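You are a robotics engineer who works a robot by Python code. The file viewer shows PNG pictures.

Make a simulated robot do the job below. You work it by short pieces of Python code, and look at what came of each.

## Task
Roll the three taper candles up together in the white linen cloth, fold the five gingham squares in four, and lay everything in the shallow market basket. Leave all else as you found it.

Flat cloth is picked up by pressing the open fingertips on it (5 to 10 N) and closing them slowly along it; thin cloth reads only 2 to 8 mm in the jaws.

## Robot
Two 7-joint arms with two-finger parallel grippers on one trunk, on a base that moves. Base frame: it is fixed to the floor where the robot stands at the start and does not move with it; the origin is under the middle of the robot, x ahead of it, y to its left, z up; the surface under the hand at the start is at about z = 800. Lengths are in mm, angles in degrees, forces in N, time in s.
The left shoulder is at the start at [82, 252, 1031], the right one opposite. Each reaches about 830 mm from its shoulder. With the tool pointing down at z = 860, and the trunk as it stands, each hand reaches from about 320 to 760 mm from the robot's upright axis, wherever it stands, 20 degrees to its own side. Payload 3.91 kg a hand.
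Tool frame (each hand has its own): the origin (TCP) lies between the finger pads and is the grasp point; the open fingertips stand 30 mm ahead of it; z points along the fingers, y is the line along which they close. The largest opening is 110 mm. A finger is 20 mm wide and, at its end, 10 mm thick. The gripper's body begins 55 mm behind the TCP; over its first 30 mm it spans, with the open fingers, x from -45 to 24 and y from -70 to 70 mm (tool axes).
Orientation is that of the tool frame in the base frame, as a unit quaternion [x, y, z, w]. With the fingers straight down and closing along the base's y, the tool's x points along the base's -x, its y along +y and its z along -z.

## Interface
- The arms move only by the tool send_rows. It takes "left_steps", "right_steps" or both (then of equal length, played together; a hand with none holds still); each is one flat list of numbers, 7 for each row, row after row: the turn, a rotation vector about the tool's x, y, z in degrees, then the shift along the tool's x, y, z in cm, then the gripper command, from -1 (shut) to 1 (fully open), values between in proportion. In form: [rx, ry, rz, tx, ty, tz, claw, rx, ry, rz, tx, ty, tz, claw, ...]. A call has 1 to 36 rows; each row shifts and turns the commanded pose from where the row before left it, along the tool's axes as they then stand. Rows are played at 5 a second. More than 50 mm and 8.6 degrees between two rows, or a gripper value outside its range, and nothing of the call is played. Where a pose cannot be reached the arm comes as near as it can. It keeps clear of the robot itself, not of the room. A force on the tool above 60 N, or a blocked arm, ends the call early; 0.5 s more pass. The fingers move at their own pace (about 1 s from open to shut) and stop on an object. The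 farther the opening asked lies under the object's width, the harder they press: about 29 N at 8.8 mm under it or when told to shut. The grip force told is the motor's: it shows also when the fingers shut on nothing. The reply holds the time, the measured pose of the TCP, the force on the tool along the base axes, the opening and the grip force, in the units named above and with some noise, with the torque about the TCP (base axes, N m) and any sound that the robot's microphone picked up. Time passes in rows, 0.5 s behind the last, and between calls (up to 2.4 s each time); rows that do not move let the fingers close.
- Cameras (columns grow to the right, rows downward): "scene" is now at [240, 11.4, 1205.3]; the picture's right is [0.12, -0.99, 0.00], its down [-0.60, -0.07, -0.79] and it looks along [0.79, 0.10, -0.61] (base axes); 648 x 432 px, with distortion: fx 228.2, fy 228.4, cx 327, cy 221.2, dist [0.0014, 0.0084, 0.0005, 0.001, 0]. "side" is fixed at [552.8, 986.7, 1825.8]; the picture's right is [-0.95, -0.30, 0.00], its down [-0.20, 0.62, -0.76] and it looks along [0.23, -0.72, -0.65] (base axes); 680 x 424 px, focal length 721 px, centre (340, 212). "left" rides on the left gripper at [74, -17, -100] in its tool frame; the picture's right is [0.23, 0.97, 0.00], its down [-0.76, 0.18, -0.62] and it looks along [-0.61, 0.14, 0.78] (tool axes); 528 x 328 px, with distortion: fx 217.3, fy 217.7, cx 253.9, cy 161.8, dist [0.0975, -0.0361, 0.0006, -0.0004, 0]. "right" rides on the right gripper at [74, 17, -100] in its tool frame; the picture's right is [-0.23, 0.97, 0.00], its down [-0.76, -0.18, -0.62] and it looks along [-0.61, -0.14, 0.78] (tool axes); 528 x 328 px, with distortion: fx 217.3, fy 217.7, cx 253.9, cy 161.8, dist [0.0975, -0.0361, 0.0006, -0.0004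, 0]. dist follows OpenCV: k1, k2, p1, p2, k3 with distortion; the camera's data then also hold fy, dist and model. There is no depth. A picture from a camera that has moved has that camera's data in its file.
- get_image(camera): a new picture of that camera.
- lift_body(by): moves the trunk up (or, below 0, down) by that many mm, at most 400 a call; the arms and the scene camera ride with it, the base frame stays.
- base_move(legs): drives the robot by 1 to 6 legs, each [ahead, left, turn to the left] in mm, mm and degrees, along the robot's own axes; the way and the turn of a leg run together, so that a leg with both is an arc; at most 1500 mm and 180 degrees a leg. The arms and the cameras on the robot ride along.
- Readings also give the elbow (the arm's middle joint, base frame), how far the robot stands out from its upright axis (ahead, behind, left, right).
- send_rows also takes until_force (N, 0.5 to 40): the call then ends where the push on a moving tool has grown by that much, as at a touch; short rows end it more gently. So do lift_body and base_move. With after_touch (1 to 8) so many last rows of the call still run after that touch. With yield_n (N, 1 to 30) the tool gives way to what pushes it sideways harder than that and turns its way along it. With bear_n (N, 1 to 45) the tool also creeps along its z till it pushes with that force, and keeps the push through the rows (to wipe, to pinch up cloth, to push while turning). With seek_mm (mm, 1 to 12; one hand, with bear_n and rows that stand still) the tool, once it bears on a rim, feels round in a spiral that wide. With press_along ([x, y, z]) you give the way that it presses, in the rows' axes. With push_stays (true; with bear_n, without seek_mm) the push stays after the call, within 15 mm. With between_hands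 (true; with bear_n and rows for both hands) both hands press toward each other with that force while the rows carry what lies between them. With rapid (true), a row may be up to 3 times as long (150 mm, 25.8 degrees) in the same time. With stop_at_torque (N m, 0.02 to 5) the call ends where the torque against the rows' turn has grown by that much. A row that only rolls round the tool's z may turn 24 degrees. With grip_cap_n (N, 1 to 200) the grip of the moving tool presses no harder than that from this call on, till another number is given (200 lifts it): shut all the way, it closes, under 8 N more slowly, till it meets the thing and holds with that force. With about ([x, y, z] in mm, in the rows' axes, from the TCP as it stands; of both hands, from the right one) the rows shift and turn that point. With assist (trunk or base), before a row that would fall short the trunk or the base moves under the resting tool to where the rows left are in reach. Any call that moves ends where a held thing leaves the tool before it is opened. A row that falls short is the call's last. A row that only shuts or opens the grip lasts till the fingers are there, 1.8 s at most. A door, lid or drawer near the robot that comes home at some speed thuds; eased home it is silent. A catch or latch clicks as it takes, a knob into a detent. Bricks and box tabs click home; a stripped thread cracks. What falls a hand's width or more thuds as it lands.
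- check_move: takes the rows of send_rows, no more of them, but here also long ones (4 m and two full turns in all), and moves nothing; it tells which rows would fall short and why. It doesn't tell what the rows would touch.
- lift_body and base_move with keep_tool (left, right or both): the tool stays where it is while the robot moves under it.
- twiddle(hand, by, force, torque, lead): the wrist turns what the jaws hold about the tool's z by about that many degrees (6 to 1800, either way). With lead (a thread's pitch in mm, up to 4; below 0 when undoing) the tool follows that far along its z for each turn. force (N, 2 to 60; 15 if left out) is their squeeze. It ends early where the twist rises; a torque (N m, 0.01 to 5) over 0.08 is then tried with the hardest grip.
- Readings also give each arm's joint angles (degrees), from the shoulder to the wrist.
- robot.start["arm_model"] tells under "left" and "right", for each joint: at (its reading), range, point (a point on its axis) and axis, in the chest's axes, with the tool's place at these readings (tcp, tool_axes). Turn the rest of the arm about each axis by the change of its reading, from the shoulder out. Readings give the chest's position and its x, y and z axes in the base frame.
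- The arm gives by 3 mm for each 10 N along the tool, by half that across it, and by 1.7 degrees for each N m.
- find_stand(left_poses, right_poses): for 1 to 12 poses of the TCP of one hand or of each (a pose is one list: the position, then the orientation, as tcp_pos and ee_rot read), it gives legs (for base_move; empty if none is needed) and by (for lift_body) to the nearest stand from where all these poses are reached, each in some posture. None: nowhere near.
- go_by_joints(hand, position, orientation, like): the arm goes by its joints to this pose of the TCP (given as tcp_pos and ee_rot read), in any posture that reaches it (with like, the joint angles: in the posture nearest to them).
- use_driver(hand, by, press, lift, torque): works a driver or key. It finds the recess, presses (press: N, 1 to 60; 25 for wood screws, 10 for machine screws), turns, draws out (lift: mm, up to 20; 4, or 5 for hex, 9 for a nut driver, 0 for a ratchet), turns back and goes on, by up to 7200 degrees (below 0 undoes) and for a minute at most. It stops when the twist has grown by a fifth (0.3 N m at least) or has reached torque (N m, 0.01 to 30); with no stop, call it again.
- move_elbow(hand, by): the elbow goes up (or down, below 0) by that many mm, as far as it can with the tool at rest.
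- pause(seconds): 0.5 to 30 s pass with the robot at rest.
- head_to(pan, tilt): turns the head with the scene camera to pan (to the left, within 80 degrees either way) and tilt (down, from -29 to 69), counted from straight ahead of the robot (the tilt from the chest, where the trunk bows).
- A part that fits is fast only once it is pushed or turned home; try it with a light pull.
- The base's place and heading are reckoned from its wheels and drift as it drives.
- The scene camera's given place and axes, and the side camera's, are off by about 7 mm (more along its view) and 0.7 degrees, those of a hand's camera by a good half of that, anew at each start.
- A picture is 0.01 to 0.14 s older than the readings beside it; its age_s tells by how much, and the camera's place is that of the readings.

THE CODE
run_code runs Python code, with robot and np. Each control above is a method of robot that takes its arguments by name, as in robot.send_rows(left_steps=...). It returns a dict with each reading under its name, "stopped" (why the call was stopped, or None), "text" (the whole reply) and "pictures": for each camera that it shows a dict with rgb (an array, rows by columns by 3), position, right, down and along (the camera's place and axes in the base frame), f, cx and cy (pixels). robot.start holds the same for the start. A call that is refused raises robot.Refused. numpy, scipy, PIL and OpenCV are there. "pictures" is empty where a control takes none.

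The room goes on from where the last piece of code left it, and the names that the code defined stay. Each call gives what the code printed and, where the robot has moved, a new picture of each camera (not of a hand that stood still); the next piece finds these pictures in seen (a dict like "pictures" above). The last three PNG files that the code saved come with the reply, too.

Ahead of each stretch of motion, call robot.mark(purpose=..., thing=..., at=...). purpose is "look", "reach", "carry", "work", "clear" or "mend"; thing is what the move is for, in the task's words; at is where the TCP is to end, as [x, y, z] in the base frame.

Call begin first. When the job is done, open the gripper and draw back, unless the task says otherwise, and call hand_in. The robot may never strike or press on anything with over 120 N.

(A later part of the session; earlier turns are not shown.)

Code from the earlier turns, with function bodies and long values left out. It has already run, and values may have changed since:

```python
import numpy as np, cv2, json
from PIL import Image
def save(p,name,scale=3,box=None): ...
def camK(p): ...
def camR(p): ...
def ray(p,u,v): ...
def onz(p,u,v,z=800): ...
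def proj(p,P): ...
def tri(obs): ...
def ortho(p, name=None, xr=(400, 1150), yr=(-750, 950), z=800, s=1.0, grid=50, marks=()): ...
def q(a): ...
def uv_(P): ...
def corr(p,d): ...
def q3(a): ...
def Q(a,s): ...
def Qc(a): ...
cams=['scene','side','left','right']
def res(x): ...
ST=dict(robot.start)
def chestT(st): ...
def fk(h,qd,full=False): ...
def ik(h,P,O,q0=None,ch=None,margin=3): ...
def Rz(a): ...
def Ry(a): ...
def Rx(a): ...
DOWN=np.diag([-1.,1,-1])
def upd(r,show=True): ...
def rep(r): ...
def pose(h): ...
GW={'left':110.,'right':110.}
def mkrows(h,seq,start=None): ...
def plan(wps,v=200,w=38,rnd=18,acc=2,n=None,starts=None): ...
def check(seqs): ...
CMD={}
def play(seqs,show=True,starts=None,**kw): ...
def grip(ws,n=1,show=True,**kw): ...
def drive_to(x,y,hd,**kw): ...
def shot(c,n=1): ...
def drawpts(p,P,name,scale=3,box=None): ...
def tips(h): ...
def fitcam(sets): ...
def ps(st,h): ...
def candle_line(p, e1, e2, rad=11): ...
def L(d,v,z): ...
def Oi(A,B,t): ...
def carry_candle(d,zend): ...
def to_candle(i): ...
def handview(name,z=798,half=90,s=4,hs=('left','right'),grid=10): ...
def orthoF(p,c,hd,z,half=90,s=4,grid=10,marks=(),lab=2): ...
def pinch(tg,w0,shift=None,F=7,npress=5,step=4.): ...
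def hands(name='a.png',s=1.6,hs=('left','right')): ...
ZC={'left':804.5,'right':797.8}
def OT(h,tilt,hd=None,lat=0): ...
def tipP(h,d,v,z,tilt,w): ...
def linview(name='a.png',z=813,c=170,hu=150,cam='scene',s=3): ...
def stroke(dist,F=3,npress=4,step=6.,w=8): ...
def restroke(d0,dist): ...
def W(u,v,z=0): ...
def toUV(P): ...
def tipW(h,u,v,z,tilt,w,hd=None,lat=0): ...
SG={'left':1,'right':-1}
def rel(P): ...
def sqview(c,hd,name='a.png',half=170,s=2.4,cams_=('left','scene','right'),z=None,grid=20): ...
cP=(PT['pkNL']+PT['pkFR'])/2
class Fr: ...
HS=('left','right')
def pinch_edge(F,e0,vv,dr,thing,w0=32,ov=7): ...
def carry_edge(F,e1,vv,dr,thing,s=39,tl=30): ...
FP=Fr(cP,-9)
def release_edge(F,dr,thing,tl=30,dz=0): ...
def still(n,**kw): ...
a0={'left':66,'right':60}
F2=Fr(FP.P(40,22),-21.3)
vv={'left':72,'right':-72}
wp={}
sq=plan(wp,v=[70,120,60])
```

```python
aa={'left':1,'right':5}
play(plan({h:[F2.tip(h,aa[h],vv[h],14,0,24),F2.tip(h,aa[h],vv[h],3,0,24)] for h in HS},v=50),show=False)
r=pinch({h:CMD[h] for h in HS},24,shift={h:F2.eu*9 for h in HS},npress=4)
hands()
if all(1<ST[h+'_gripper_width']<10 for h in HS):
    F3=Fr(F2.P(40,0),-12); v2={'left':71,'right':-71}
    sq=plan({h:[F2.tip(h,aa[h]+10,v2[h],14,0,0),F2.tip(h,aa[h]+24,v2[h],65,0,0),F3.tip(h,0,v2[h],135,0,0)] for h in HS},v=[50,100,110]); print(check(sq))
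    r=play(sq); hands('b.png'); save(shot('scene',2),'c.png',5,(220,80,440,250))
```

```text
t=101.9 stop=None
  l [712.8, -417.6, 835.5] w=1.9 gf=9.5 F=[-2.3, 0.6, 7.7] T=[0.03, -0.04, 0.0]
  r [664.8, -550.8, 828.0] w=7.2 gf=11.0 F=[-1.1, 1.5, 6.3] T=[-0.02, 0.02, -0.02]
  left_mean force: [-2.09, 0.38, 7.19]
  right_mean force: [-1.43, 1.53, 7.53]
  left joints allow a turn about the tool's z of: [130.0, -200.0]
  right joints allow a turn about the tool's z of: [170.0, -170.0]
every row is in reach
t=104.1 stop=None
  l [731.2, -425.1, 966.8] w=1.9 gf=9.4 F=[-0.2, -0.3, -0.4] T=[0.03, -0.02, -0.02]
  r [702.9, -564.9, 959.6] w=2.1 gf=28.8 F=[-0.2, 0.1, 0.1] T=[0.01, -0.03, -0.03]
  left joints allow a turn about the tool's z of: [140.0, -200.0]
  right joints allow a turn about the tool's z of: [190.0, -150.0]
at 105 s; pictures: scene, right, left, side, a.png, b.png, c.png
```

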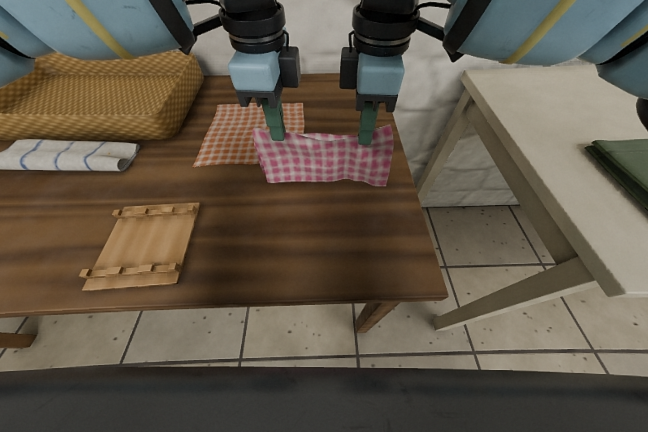

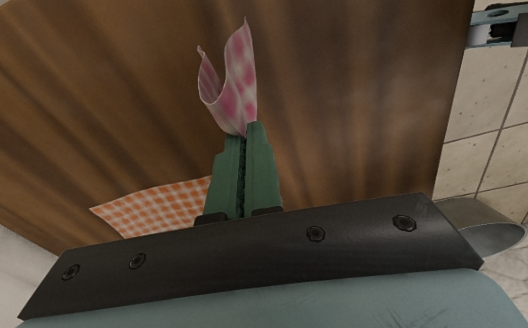

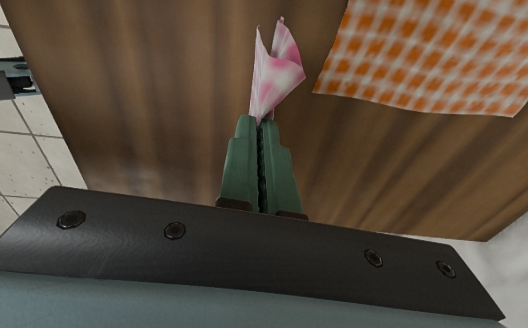

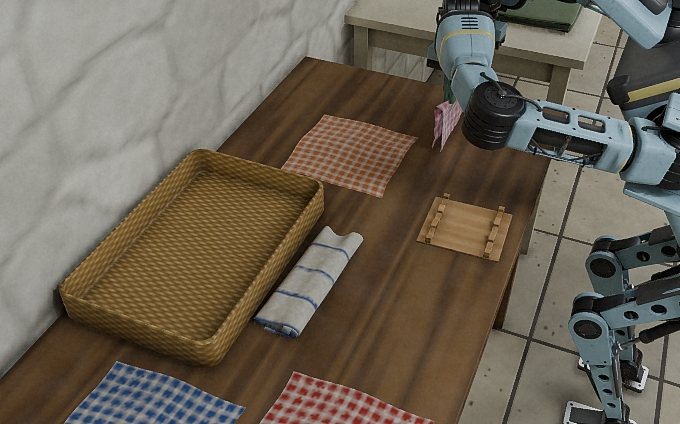

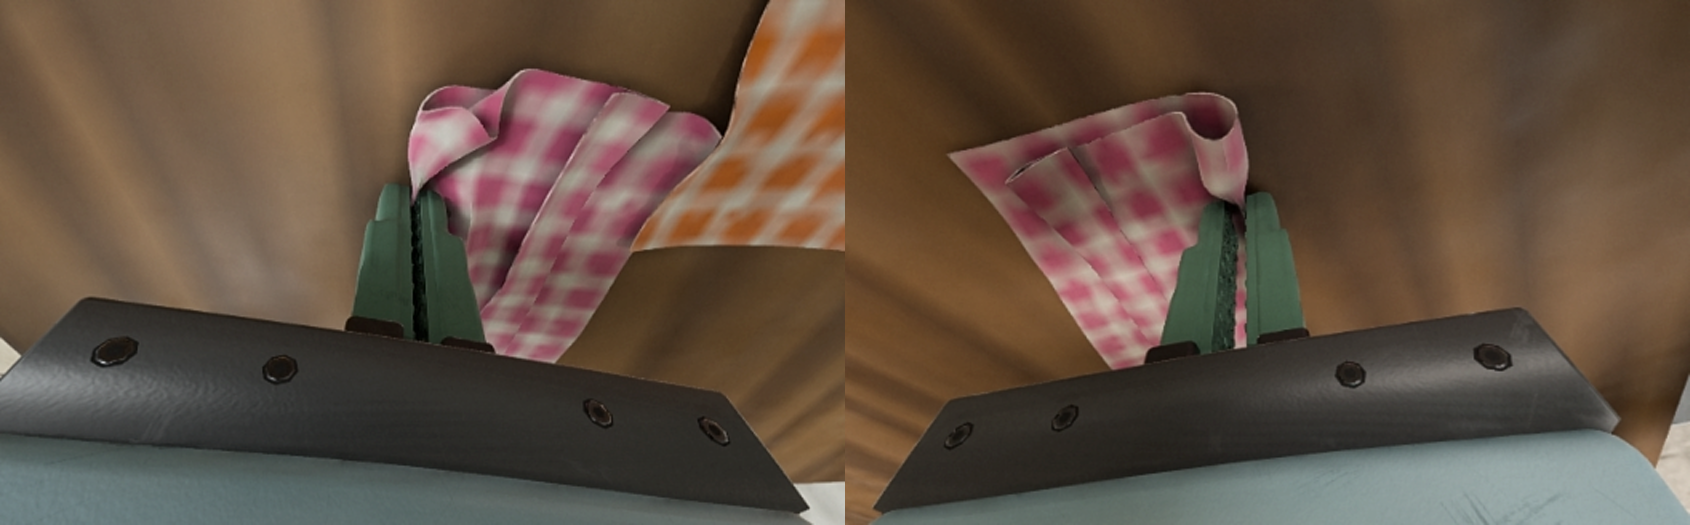

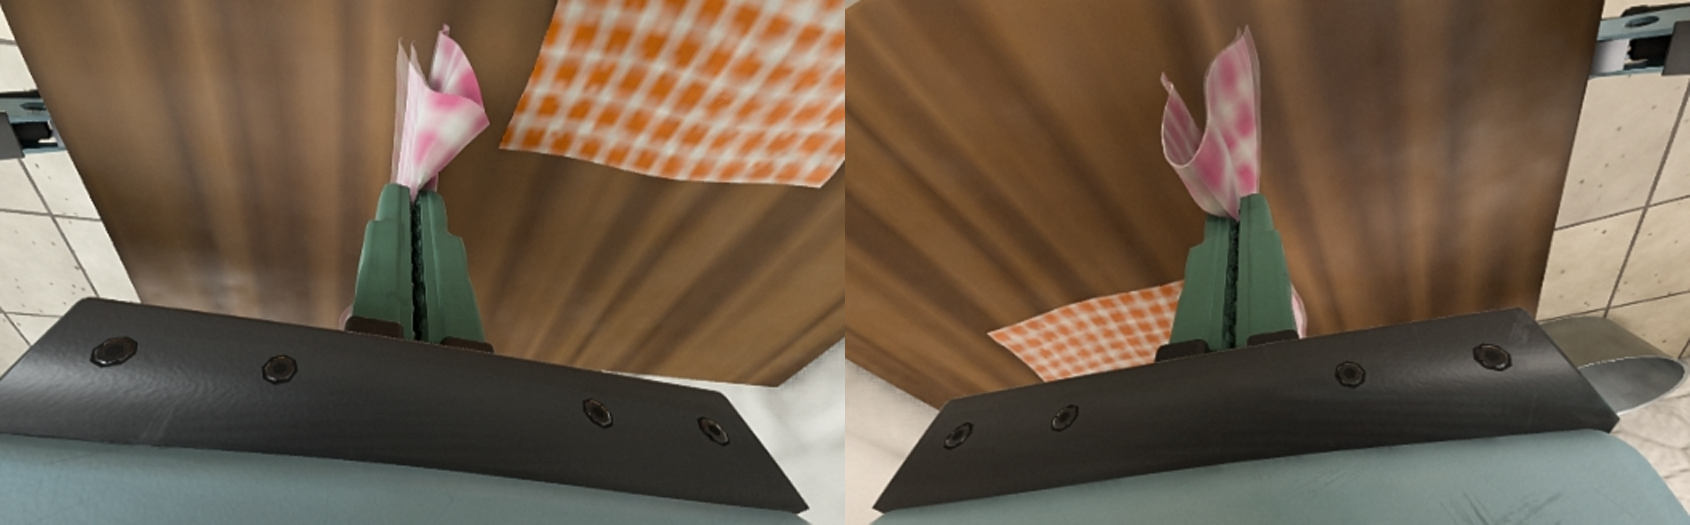

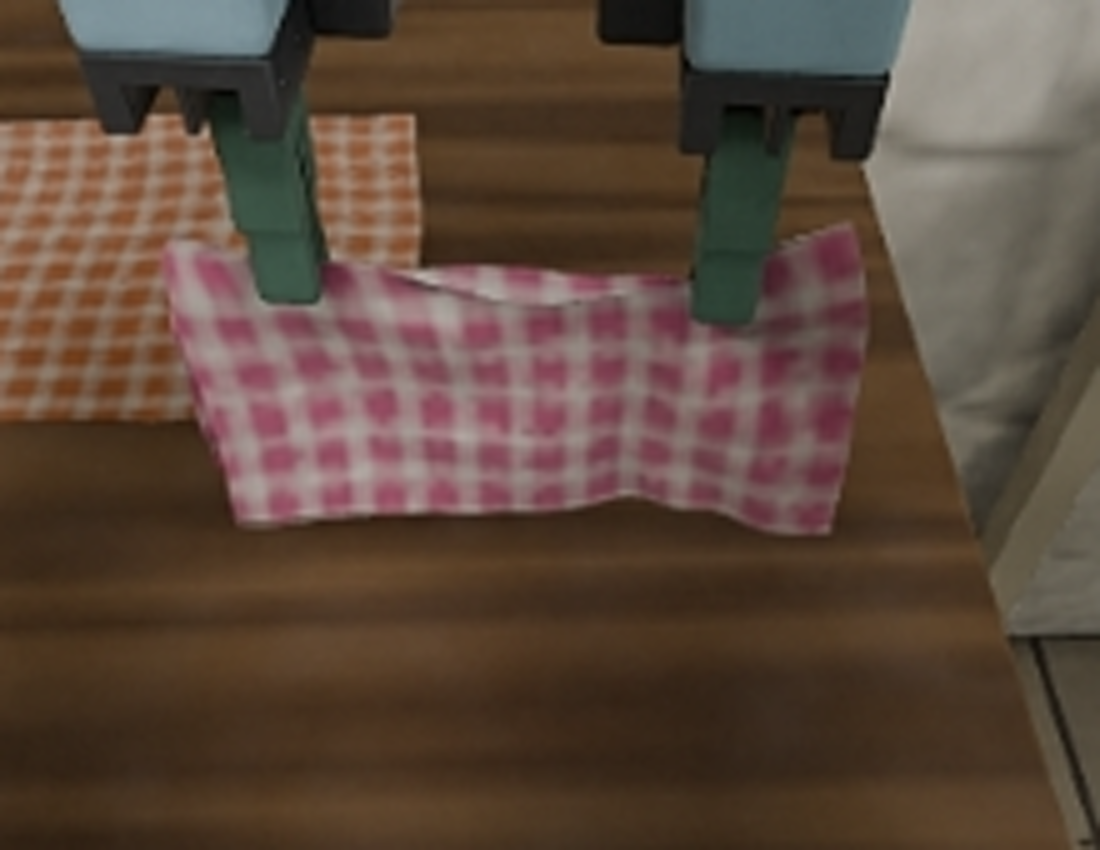

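```python
H={k:shot(k,3) for k in cams}
def onplane(p,u,v,P0,n):
    o,d=ray(p,u,v); return o+d*((P0-o)@n)/(d@n)
def sideview(p,F,b,a_c,z_c,half=(90,70),s=4,grid=10):
    # vertical plane b=const, seen with +a to the right
    hz,ha=half; Hh=int(2*hz*s); Ww=int(2*ha*s)
    Z,A=np.meshgrid(z_c+hz-(np.arange(Hh)+.5)/s,a_c-ha+(np.arange(Ww)+.5)/s,indexing='ij')
    X=F.c+A[...,None]*F.eu+b*F.ev+Z[...,None]*np.array([0,0,1.])
    uv=proj(p,X.reshape(-1,3)).reshape(Hh,Ww,2).astype(np.float32)
    return cv2.remap(np.ascontiguousarray(p['rgb']),uv[...,0],uv[...,1],cv2.INTER_CUBIC)
save(H['side'],'a.png',10,(410,80,490,170))
im=np.hstack([cv2.resize(H['left']['rgb'][0:140,220:330],None,fx=7,fy=7,interpolation=cv2.INTER_CUBIC),cv2.resize(H['right']['rgb'][0:140,170:280],None,fx=7,fy=7,interpolation=cv2.INTER_CUBIC)])
Image.fromarray(im).save('b.png')
for h,pxs in (('left',[(400,38),(445,28)]),('right',[(1247-845,27),(1163-845,73)])):
    for px in pxs:
        print(h,[F3.loc(onplane(H[h],*Q(px,1.6),F3.P(0,b*SG[h]),F3.ev)).round() for b in (110,123)])
for px in [(240,523),(828,533)]:
    print(F3.loc(onplane(H['scene'],*(np.array(Q(px,5))+[220,80]),F3.P(-8,0),F3.eu)).round())
```

```text
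left [array([-13., 110., 805.]), array([-15., 123., 912.])]
left [array([ 27., 110., 671.]), array([  9., 123., 834.])]
right [array([ -10., -110.,  668.]), array([ -14., -123.,  808.])]
right [array([  48., -110.,  788.]), array([  23., -123.,  885.])]
[ -8. 112. 822.]
[  -8. -131.  835.]
at 105 s; pictures: a.png, b.png
```

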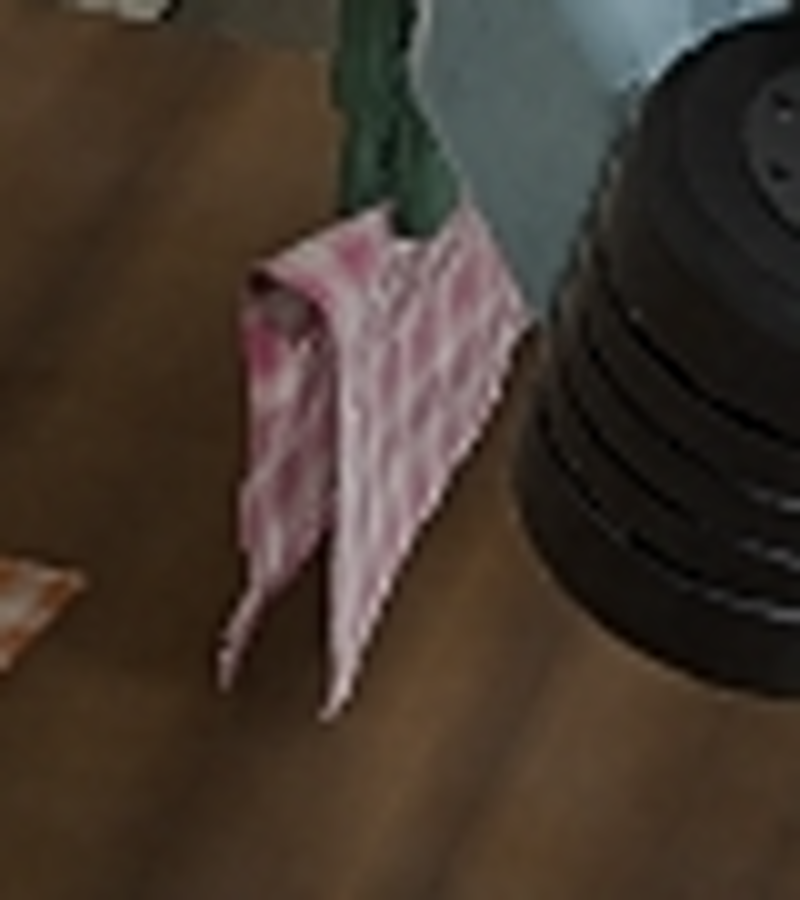

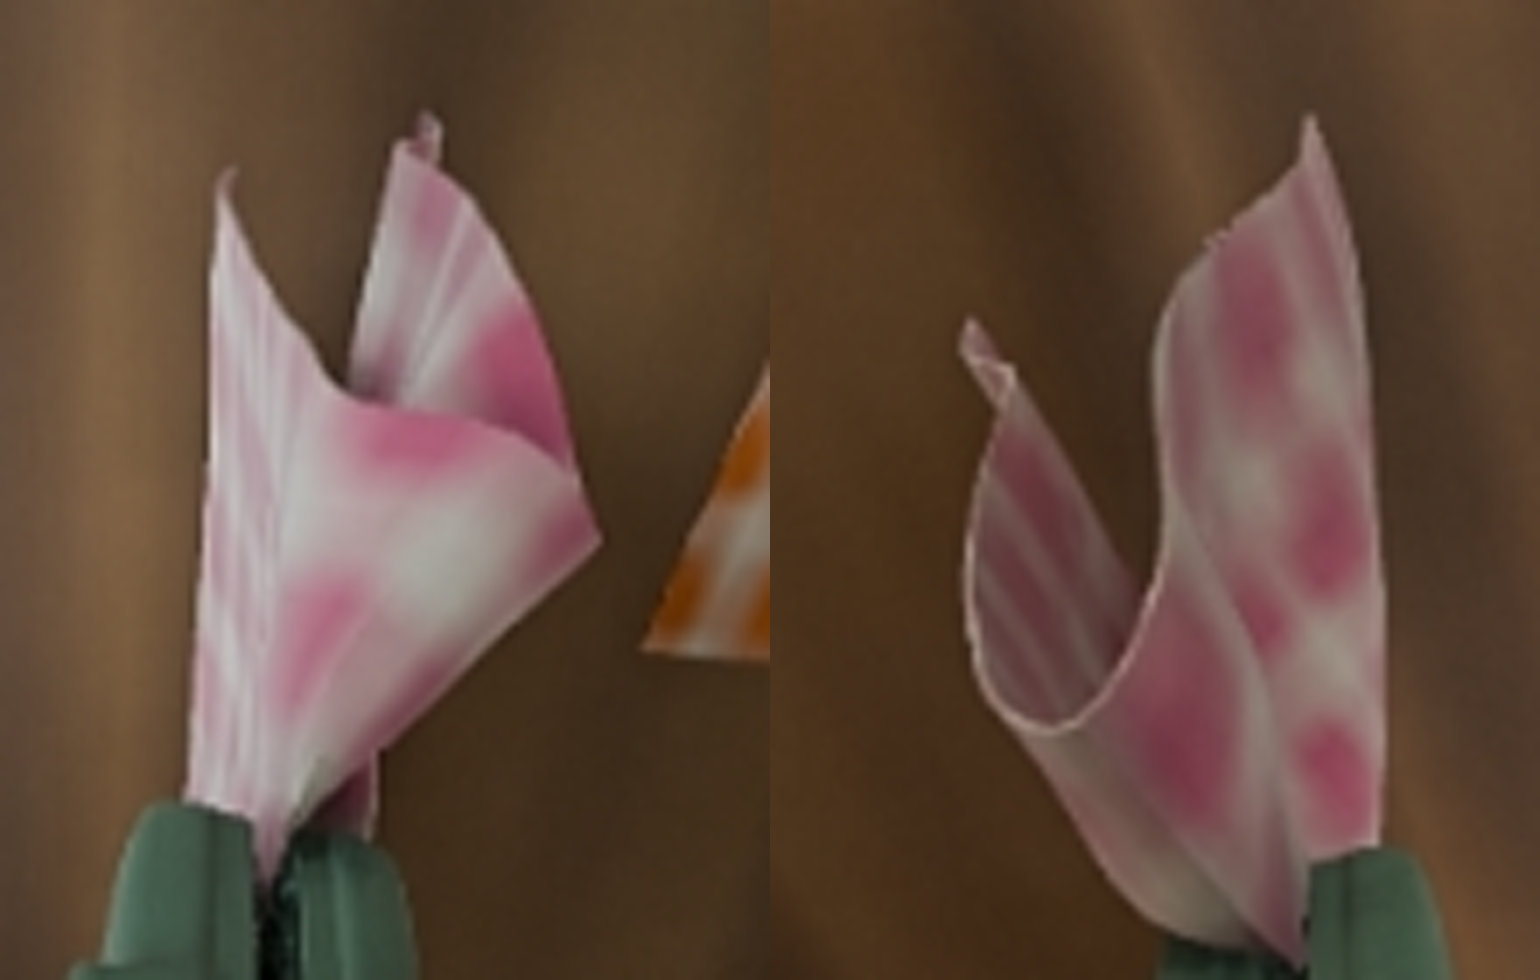

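```python
F4=Fr(F3.c,-9)
pts=[(-9,118,0,F3),(-36,92,3,F3),(-76,55,12,F4),(-110,25,21,F4),(-128,12,25,F4)]
sq=plan({h:[F.tip(h,a,v2[h],z,t,0) for a,z,t,F in pts] for h in HS},v=[90,100,100,90,60]); print(check(sq))
r=play(sq); hands()
sqview(F4.P(-60,0),F4.hd,'b.png',half=170,s=3,cams_=('scene',))
```

```text
every row is in reach
t=108.2 stop=None
  l [588.8, -403.0, 842.6] w=1.9 gf=9.5 F=[-0.1, 0.0, -0.1] T=[-0.01, -0.01, 0.0]
  r [566.5, -543.5, 837.1] w=2.1 gf=28.9 F=[-0.1, 0.2, 0.1] T=[0.01, 0.01, -0.02]
  left joints allow a turn about the tool's z of: [200.0, -170.0]
  right joints allow a turn about the tool's z of: [160.0, -210.0]
at 108 s; pictures: scene, right, left, side, a.png, b.png
```

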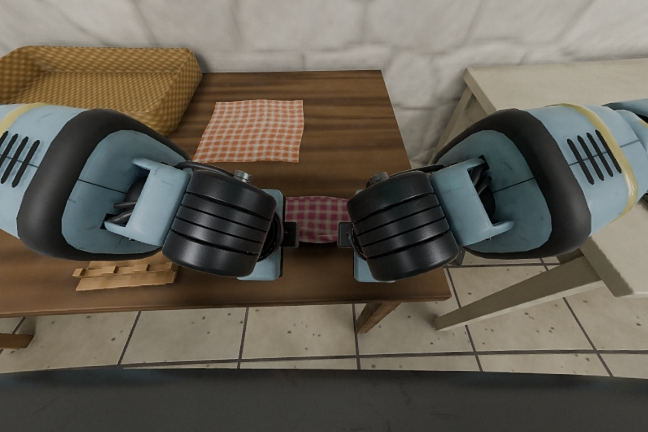

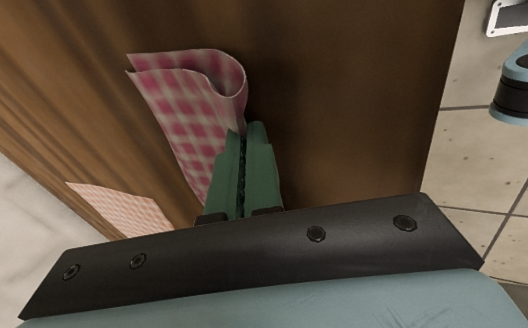

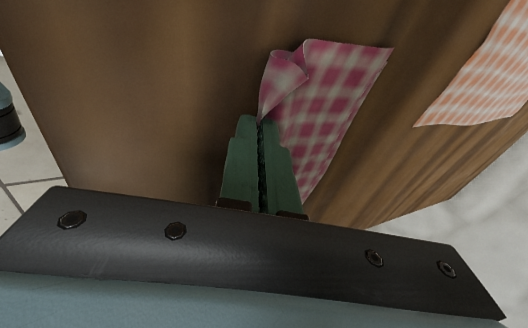

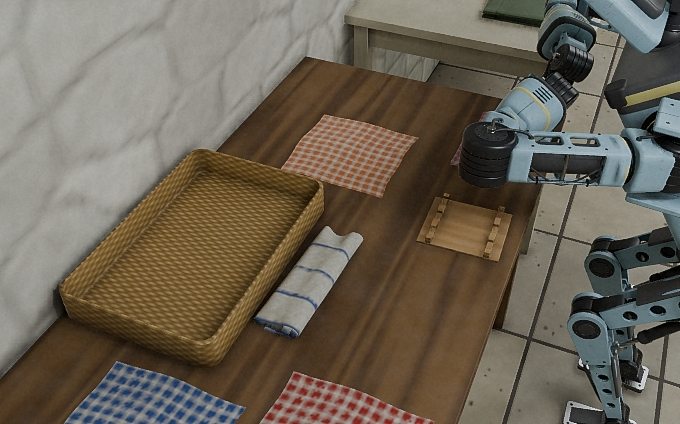

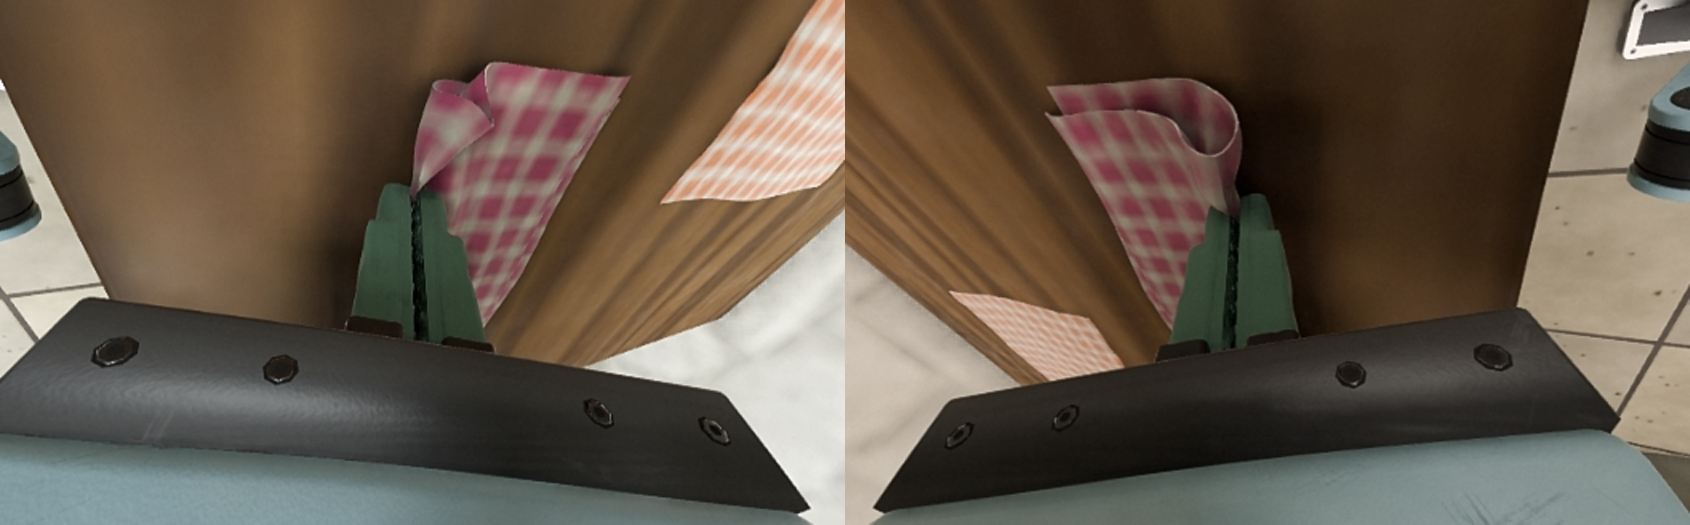

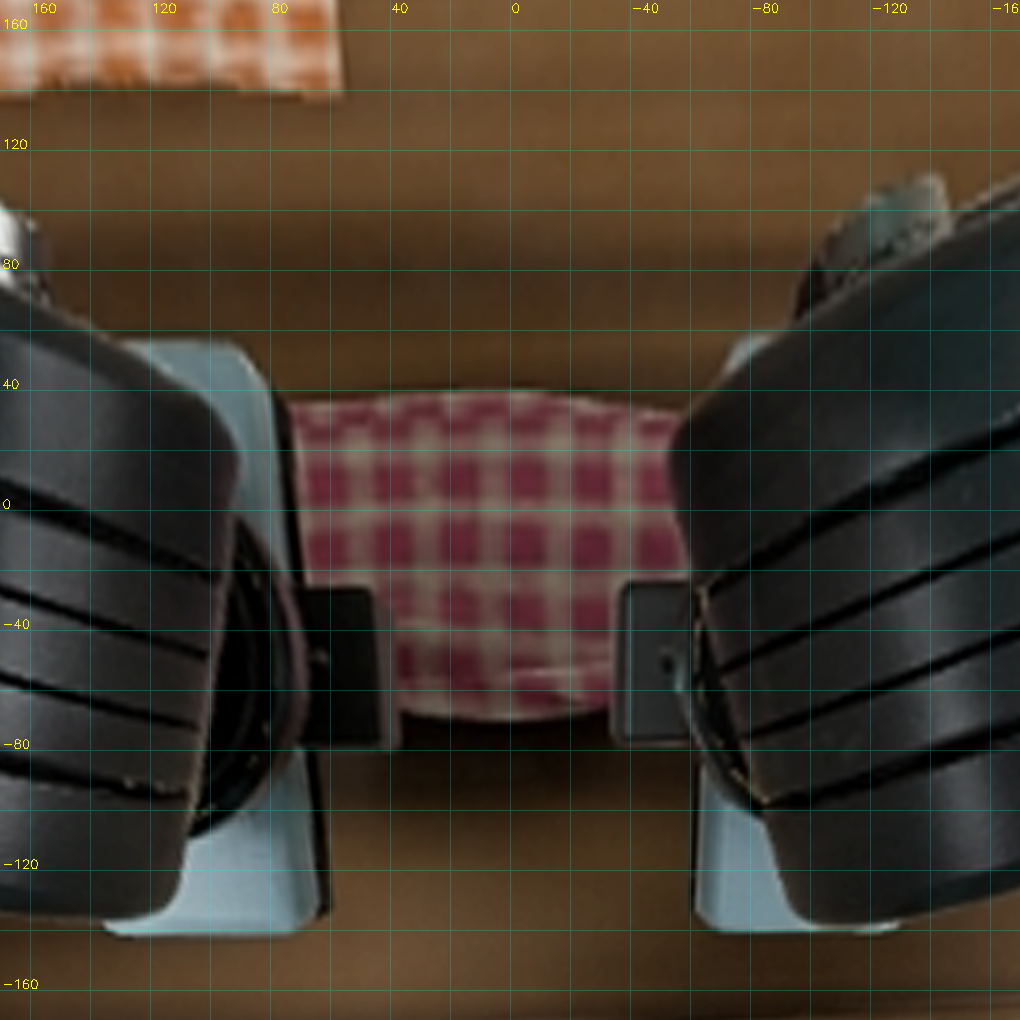

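```python
robot.mark(purpose='clear',thing='pink gingham square',at=list(F4.tip('right',-128,-71,60,12,30)[0]))
sq={h:[F4.tip(h,a,v2[h],z,t,w) for a,z,t,w in [(-129,14,25,14),(-132,16,25,24),(-137,22,24,28),(-141,34,22,30),(-138,48,17,32),(-128,60,11,32)]] for h in HS}
r=play(sq); hands()
ps_=sqview(F4.P(-70,0),F4.hd,'b.png',half=160,s=2.4,cams_=('left','right'))
```

```text
t=110.4 stop=None
  l [595.6, -403.4, 894.2] w=32.2 gf=0.0 F=[-0.2, -0.3, 0.0] T=[0.04, -0.02, 0.0]
  r [572.7, -544.3, 887.6] w=32.3 gf=0.1 F=[0.0, -0.1, 0.1] T=[0.01, 0.01, 0.0]
  left joints allow a turn about the tool's z of: [170.0, -170.0]
  right joints allow a turn about the tool's z of: [160.0, -180.0]
at 110 s; pictures: scene, right, left, side, a.png, b.png
```

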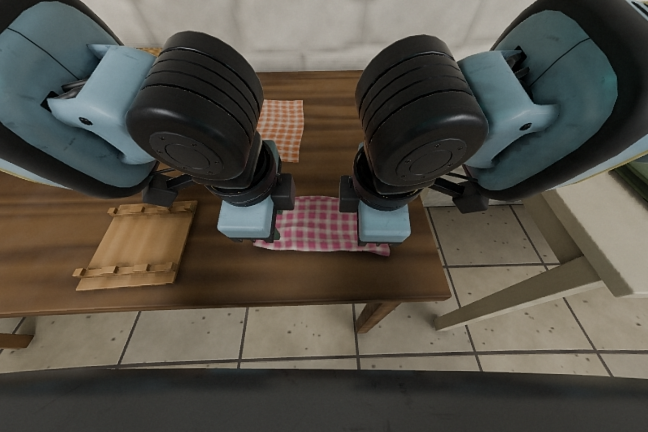

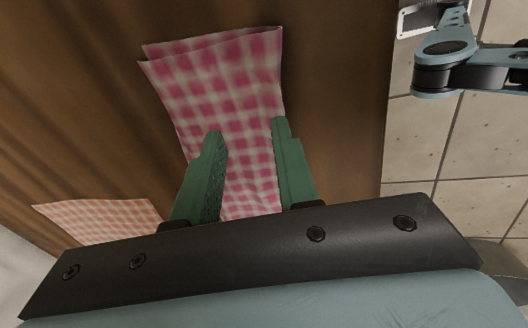

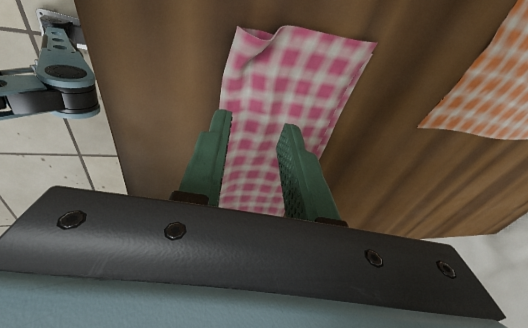

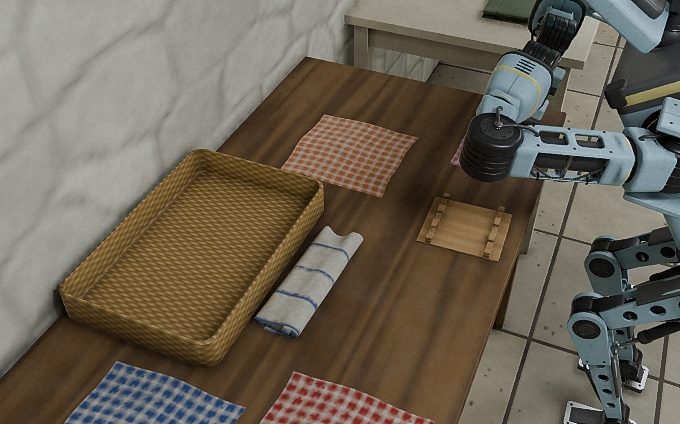

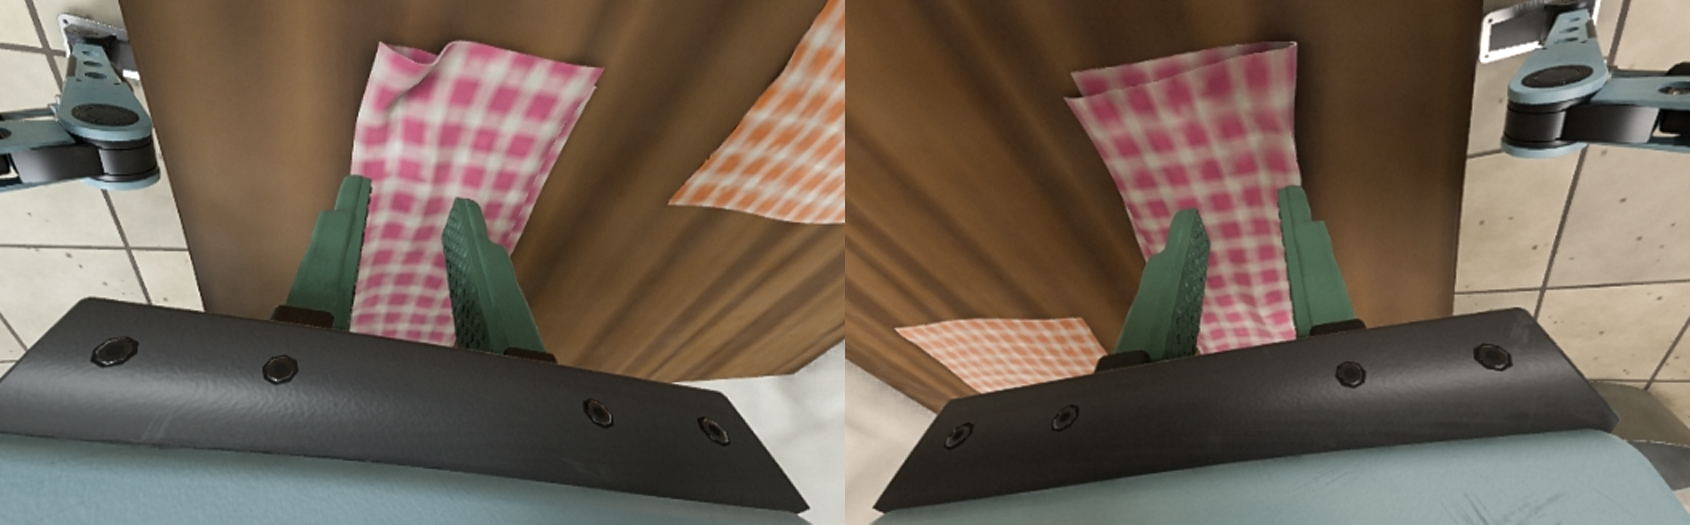

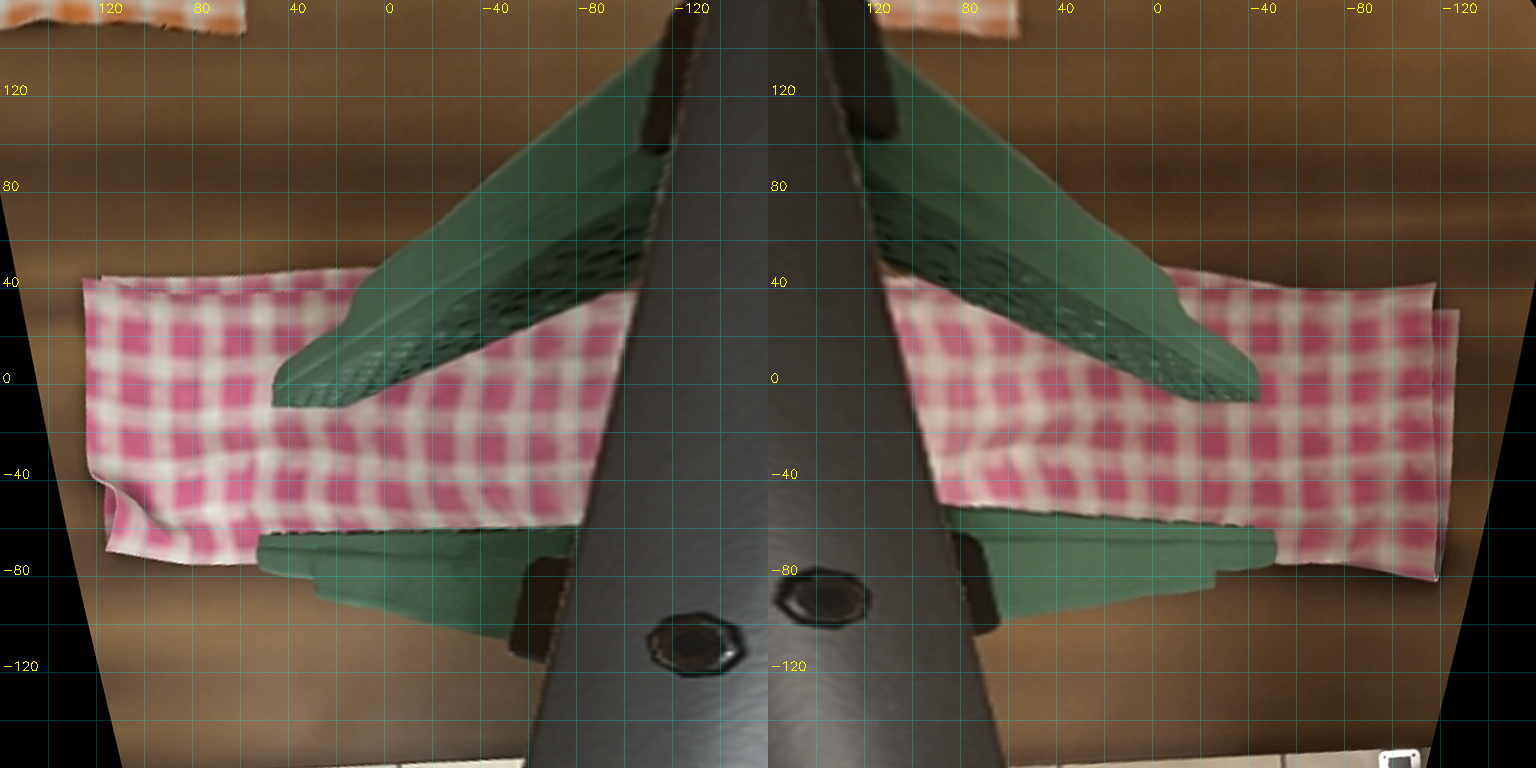

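```python
def tipX(F,h,a,b,z,lat,w,tilt=0,yaw=0):
    O=Rz(F.hd+yaw)@Ry(-tilt)@Rx(lat)@DOWN; return (F.P(a,b,ZC[h]+z)-O[:,2]*30,O,w)
F5=Fr(F4.P(-70-16,0.5),-9)
robot.mark(purpose='reach',thing='pink gingham square',at=list(tipX(F5,'right',0,0,0,0,48)[0]))
Pr,Or_=pose('right'); T=tipX(F5,'right',0,0,26,0,48)
wp={'right':[(Pr+(T[0]-Pr)*[.35,.2,0.1],Oi(Or_,T[1],.4),40),(T[0]+[0,0,14],Oi(Or_,T[1],.93),48),T],
    'left':[F4.tip('left',-110,150,66,6,32),F4.tip('left',-80,185,70,0,32),F4.tip('left',-78,187,70,0,32)]}
sq=plan(wp,v=[200,200,80],w=41); print(check(sq)); r=play(sq)
ps_=sqview(F5.c,F5.hd,'a.png',half=150,s=2.6,cams_=('scene','right'),z={'scene':805,'right':799})
```

```text
every row is in reach
t=113.9 stop=None
  l [668.3, -298.4, 904.5] w=32.2 gf=0.1 F=[-0.4, -0.2, -0.1] T=[0.04, -0.05, -0.01]
  r [631.2, -480.9, 852.8] w=46.9 gf=0.1 F=[0.2, -0.1, 0.0] T=[0.01, 0.03, 0.0]
  left joints allow a turn about the tool's z of: [150.0, -190.0]
  right joints allow a turn about the tool's z of: [80.0, -260.0]
at 114 s; pictures: scene, right, left, side, a.png
```

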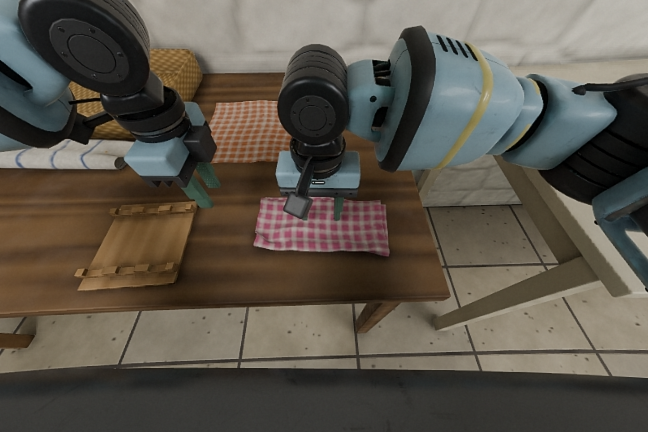

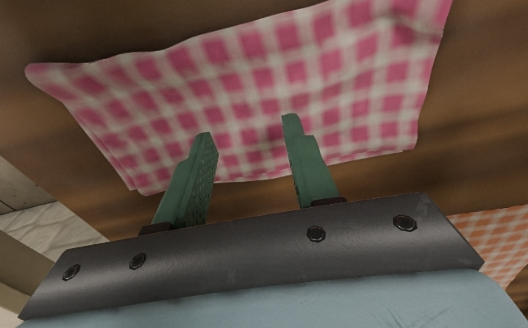

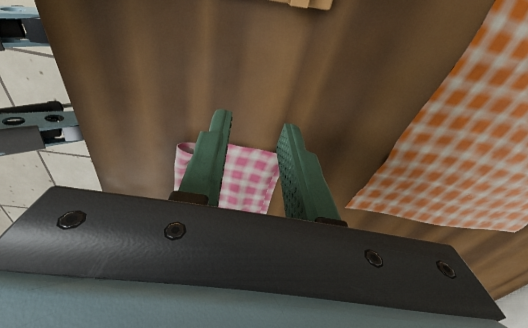

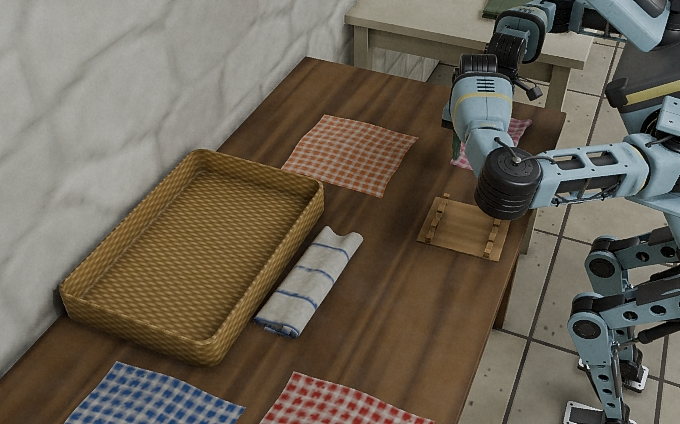

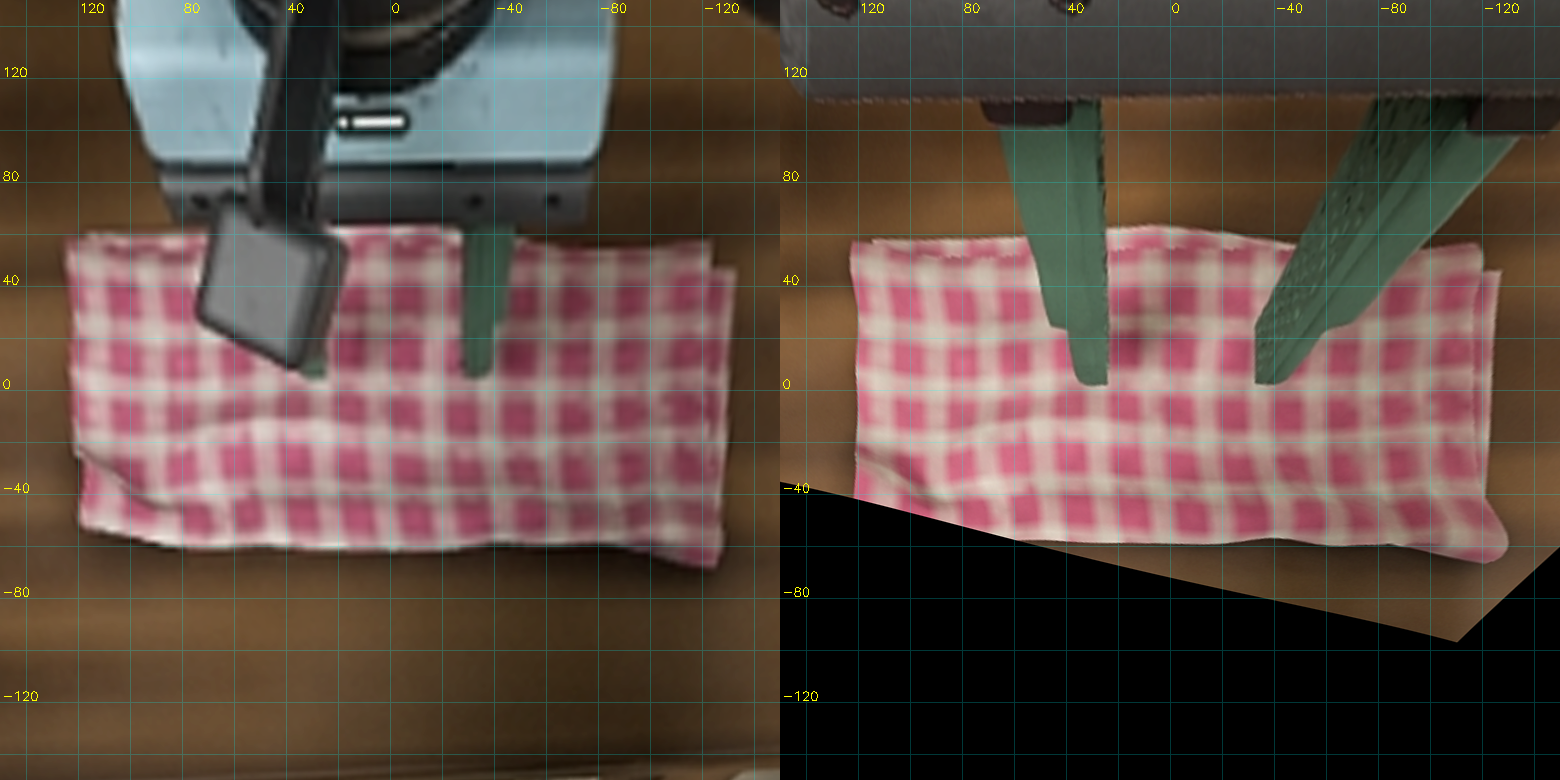

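```python
h='right'
play(plan({h:[tipX(F5,h,0,0,3.5,0,48)]},v=70),show=False)
r=pinch({h:CMD[h]},48,npress=4); hands(hs=(h,'left'))
if 1<ST[h+'_gripper_width']<14:
    robot.mark(purpose='work',thing='pink gingham square',at=list(tipX(F5,h,0,20,125,0,0)[0]))
    r=play(plan({h:[tipX(F5,h,0,0,15,0,0),tipX(F5,h,0,6,80,0,0),tipX(F5,h,0,22,128,0,0)]},v=[50,100,100]))
    hands('b.png',hs=(h,'left')); save(shot('scene',2),'c.png',5,(220,110,440,280))
```

```text
t=120.6 stop=None
  l [668.0, -298.4, 904.7] w=32.2 gf=0.1 F=[-0.6, -0.5, -0.2] T=[0.08, -0.08, -0.01]
  r [631.0, -481.3, 827.2] w=8.8 gf=28.7 F=[-0.5, -1.1, 6.7] T=[-0.06, -0.01, 0.0]
  left_mean force: [-0.45, -0.31, -0.13]
  right_mean force: [-0.29, -0.65, 6.48]
  right joints allow a turn about the tool's z of: [90.0, -260.0]
t=122.9 stop=None
  l [668.3, -298.4, 904.5] w=32.2 gf=0.0 F=[-0.3, -0.3, -0.3] T=[0.04, -0.04, 0.0]
  r [634.6, -458.2, 951.9] w=8.5 gf=28.7 F=[0.1, 0.3, -0.1] T=[-0.05, 0.01, 0.0]
  right joints allow a turn about the tool's z of: [100.0, -260.0]
at 123 s; pictures: scene, right, side, a.png, b.png, c.png
```

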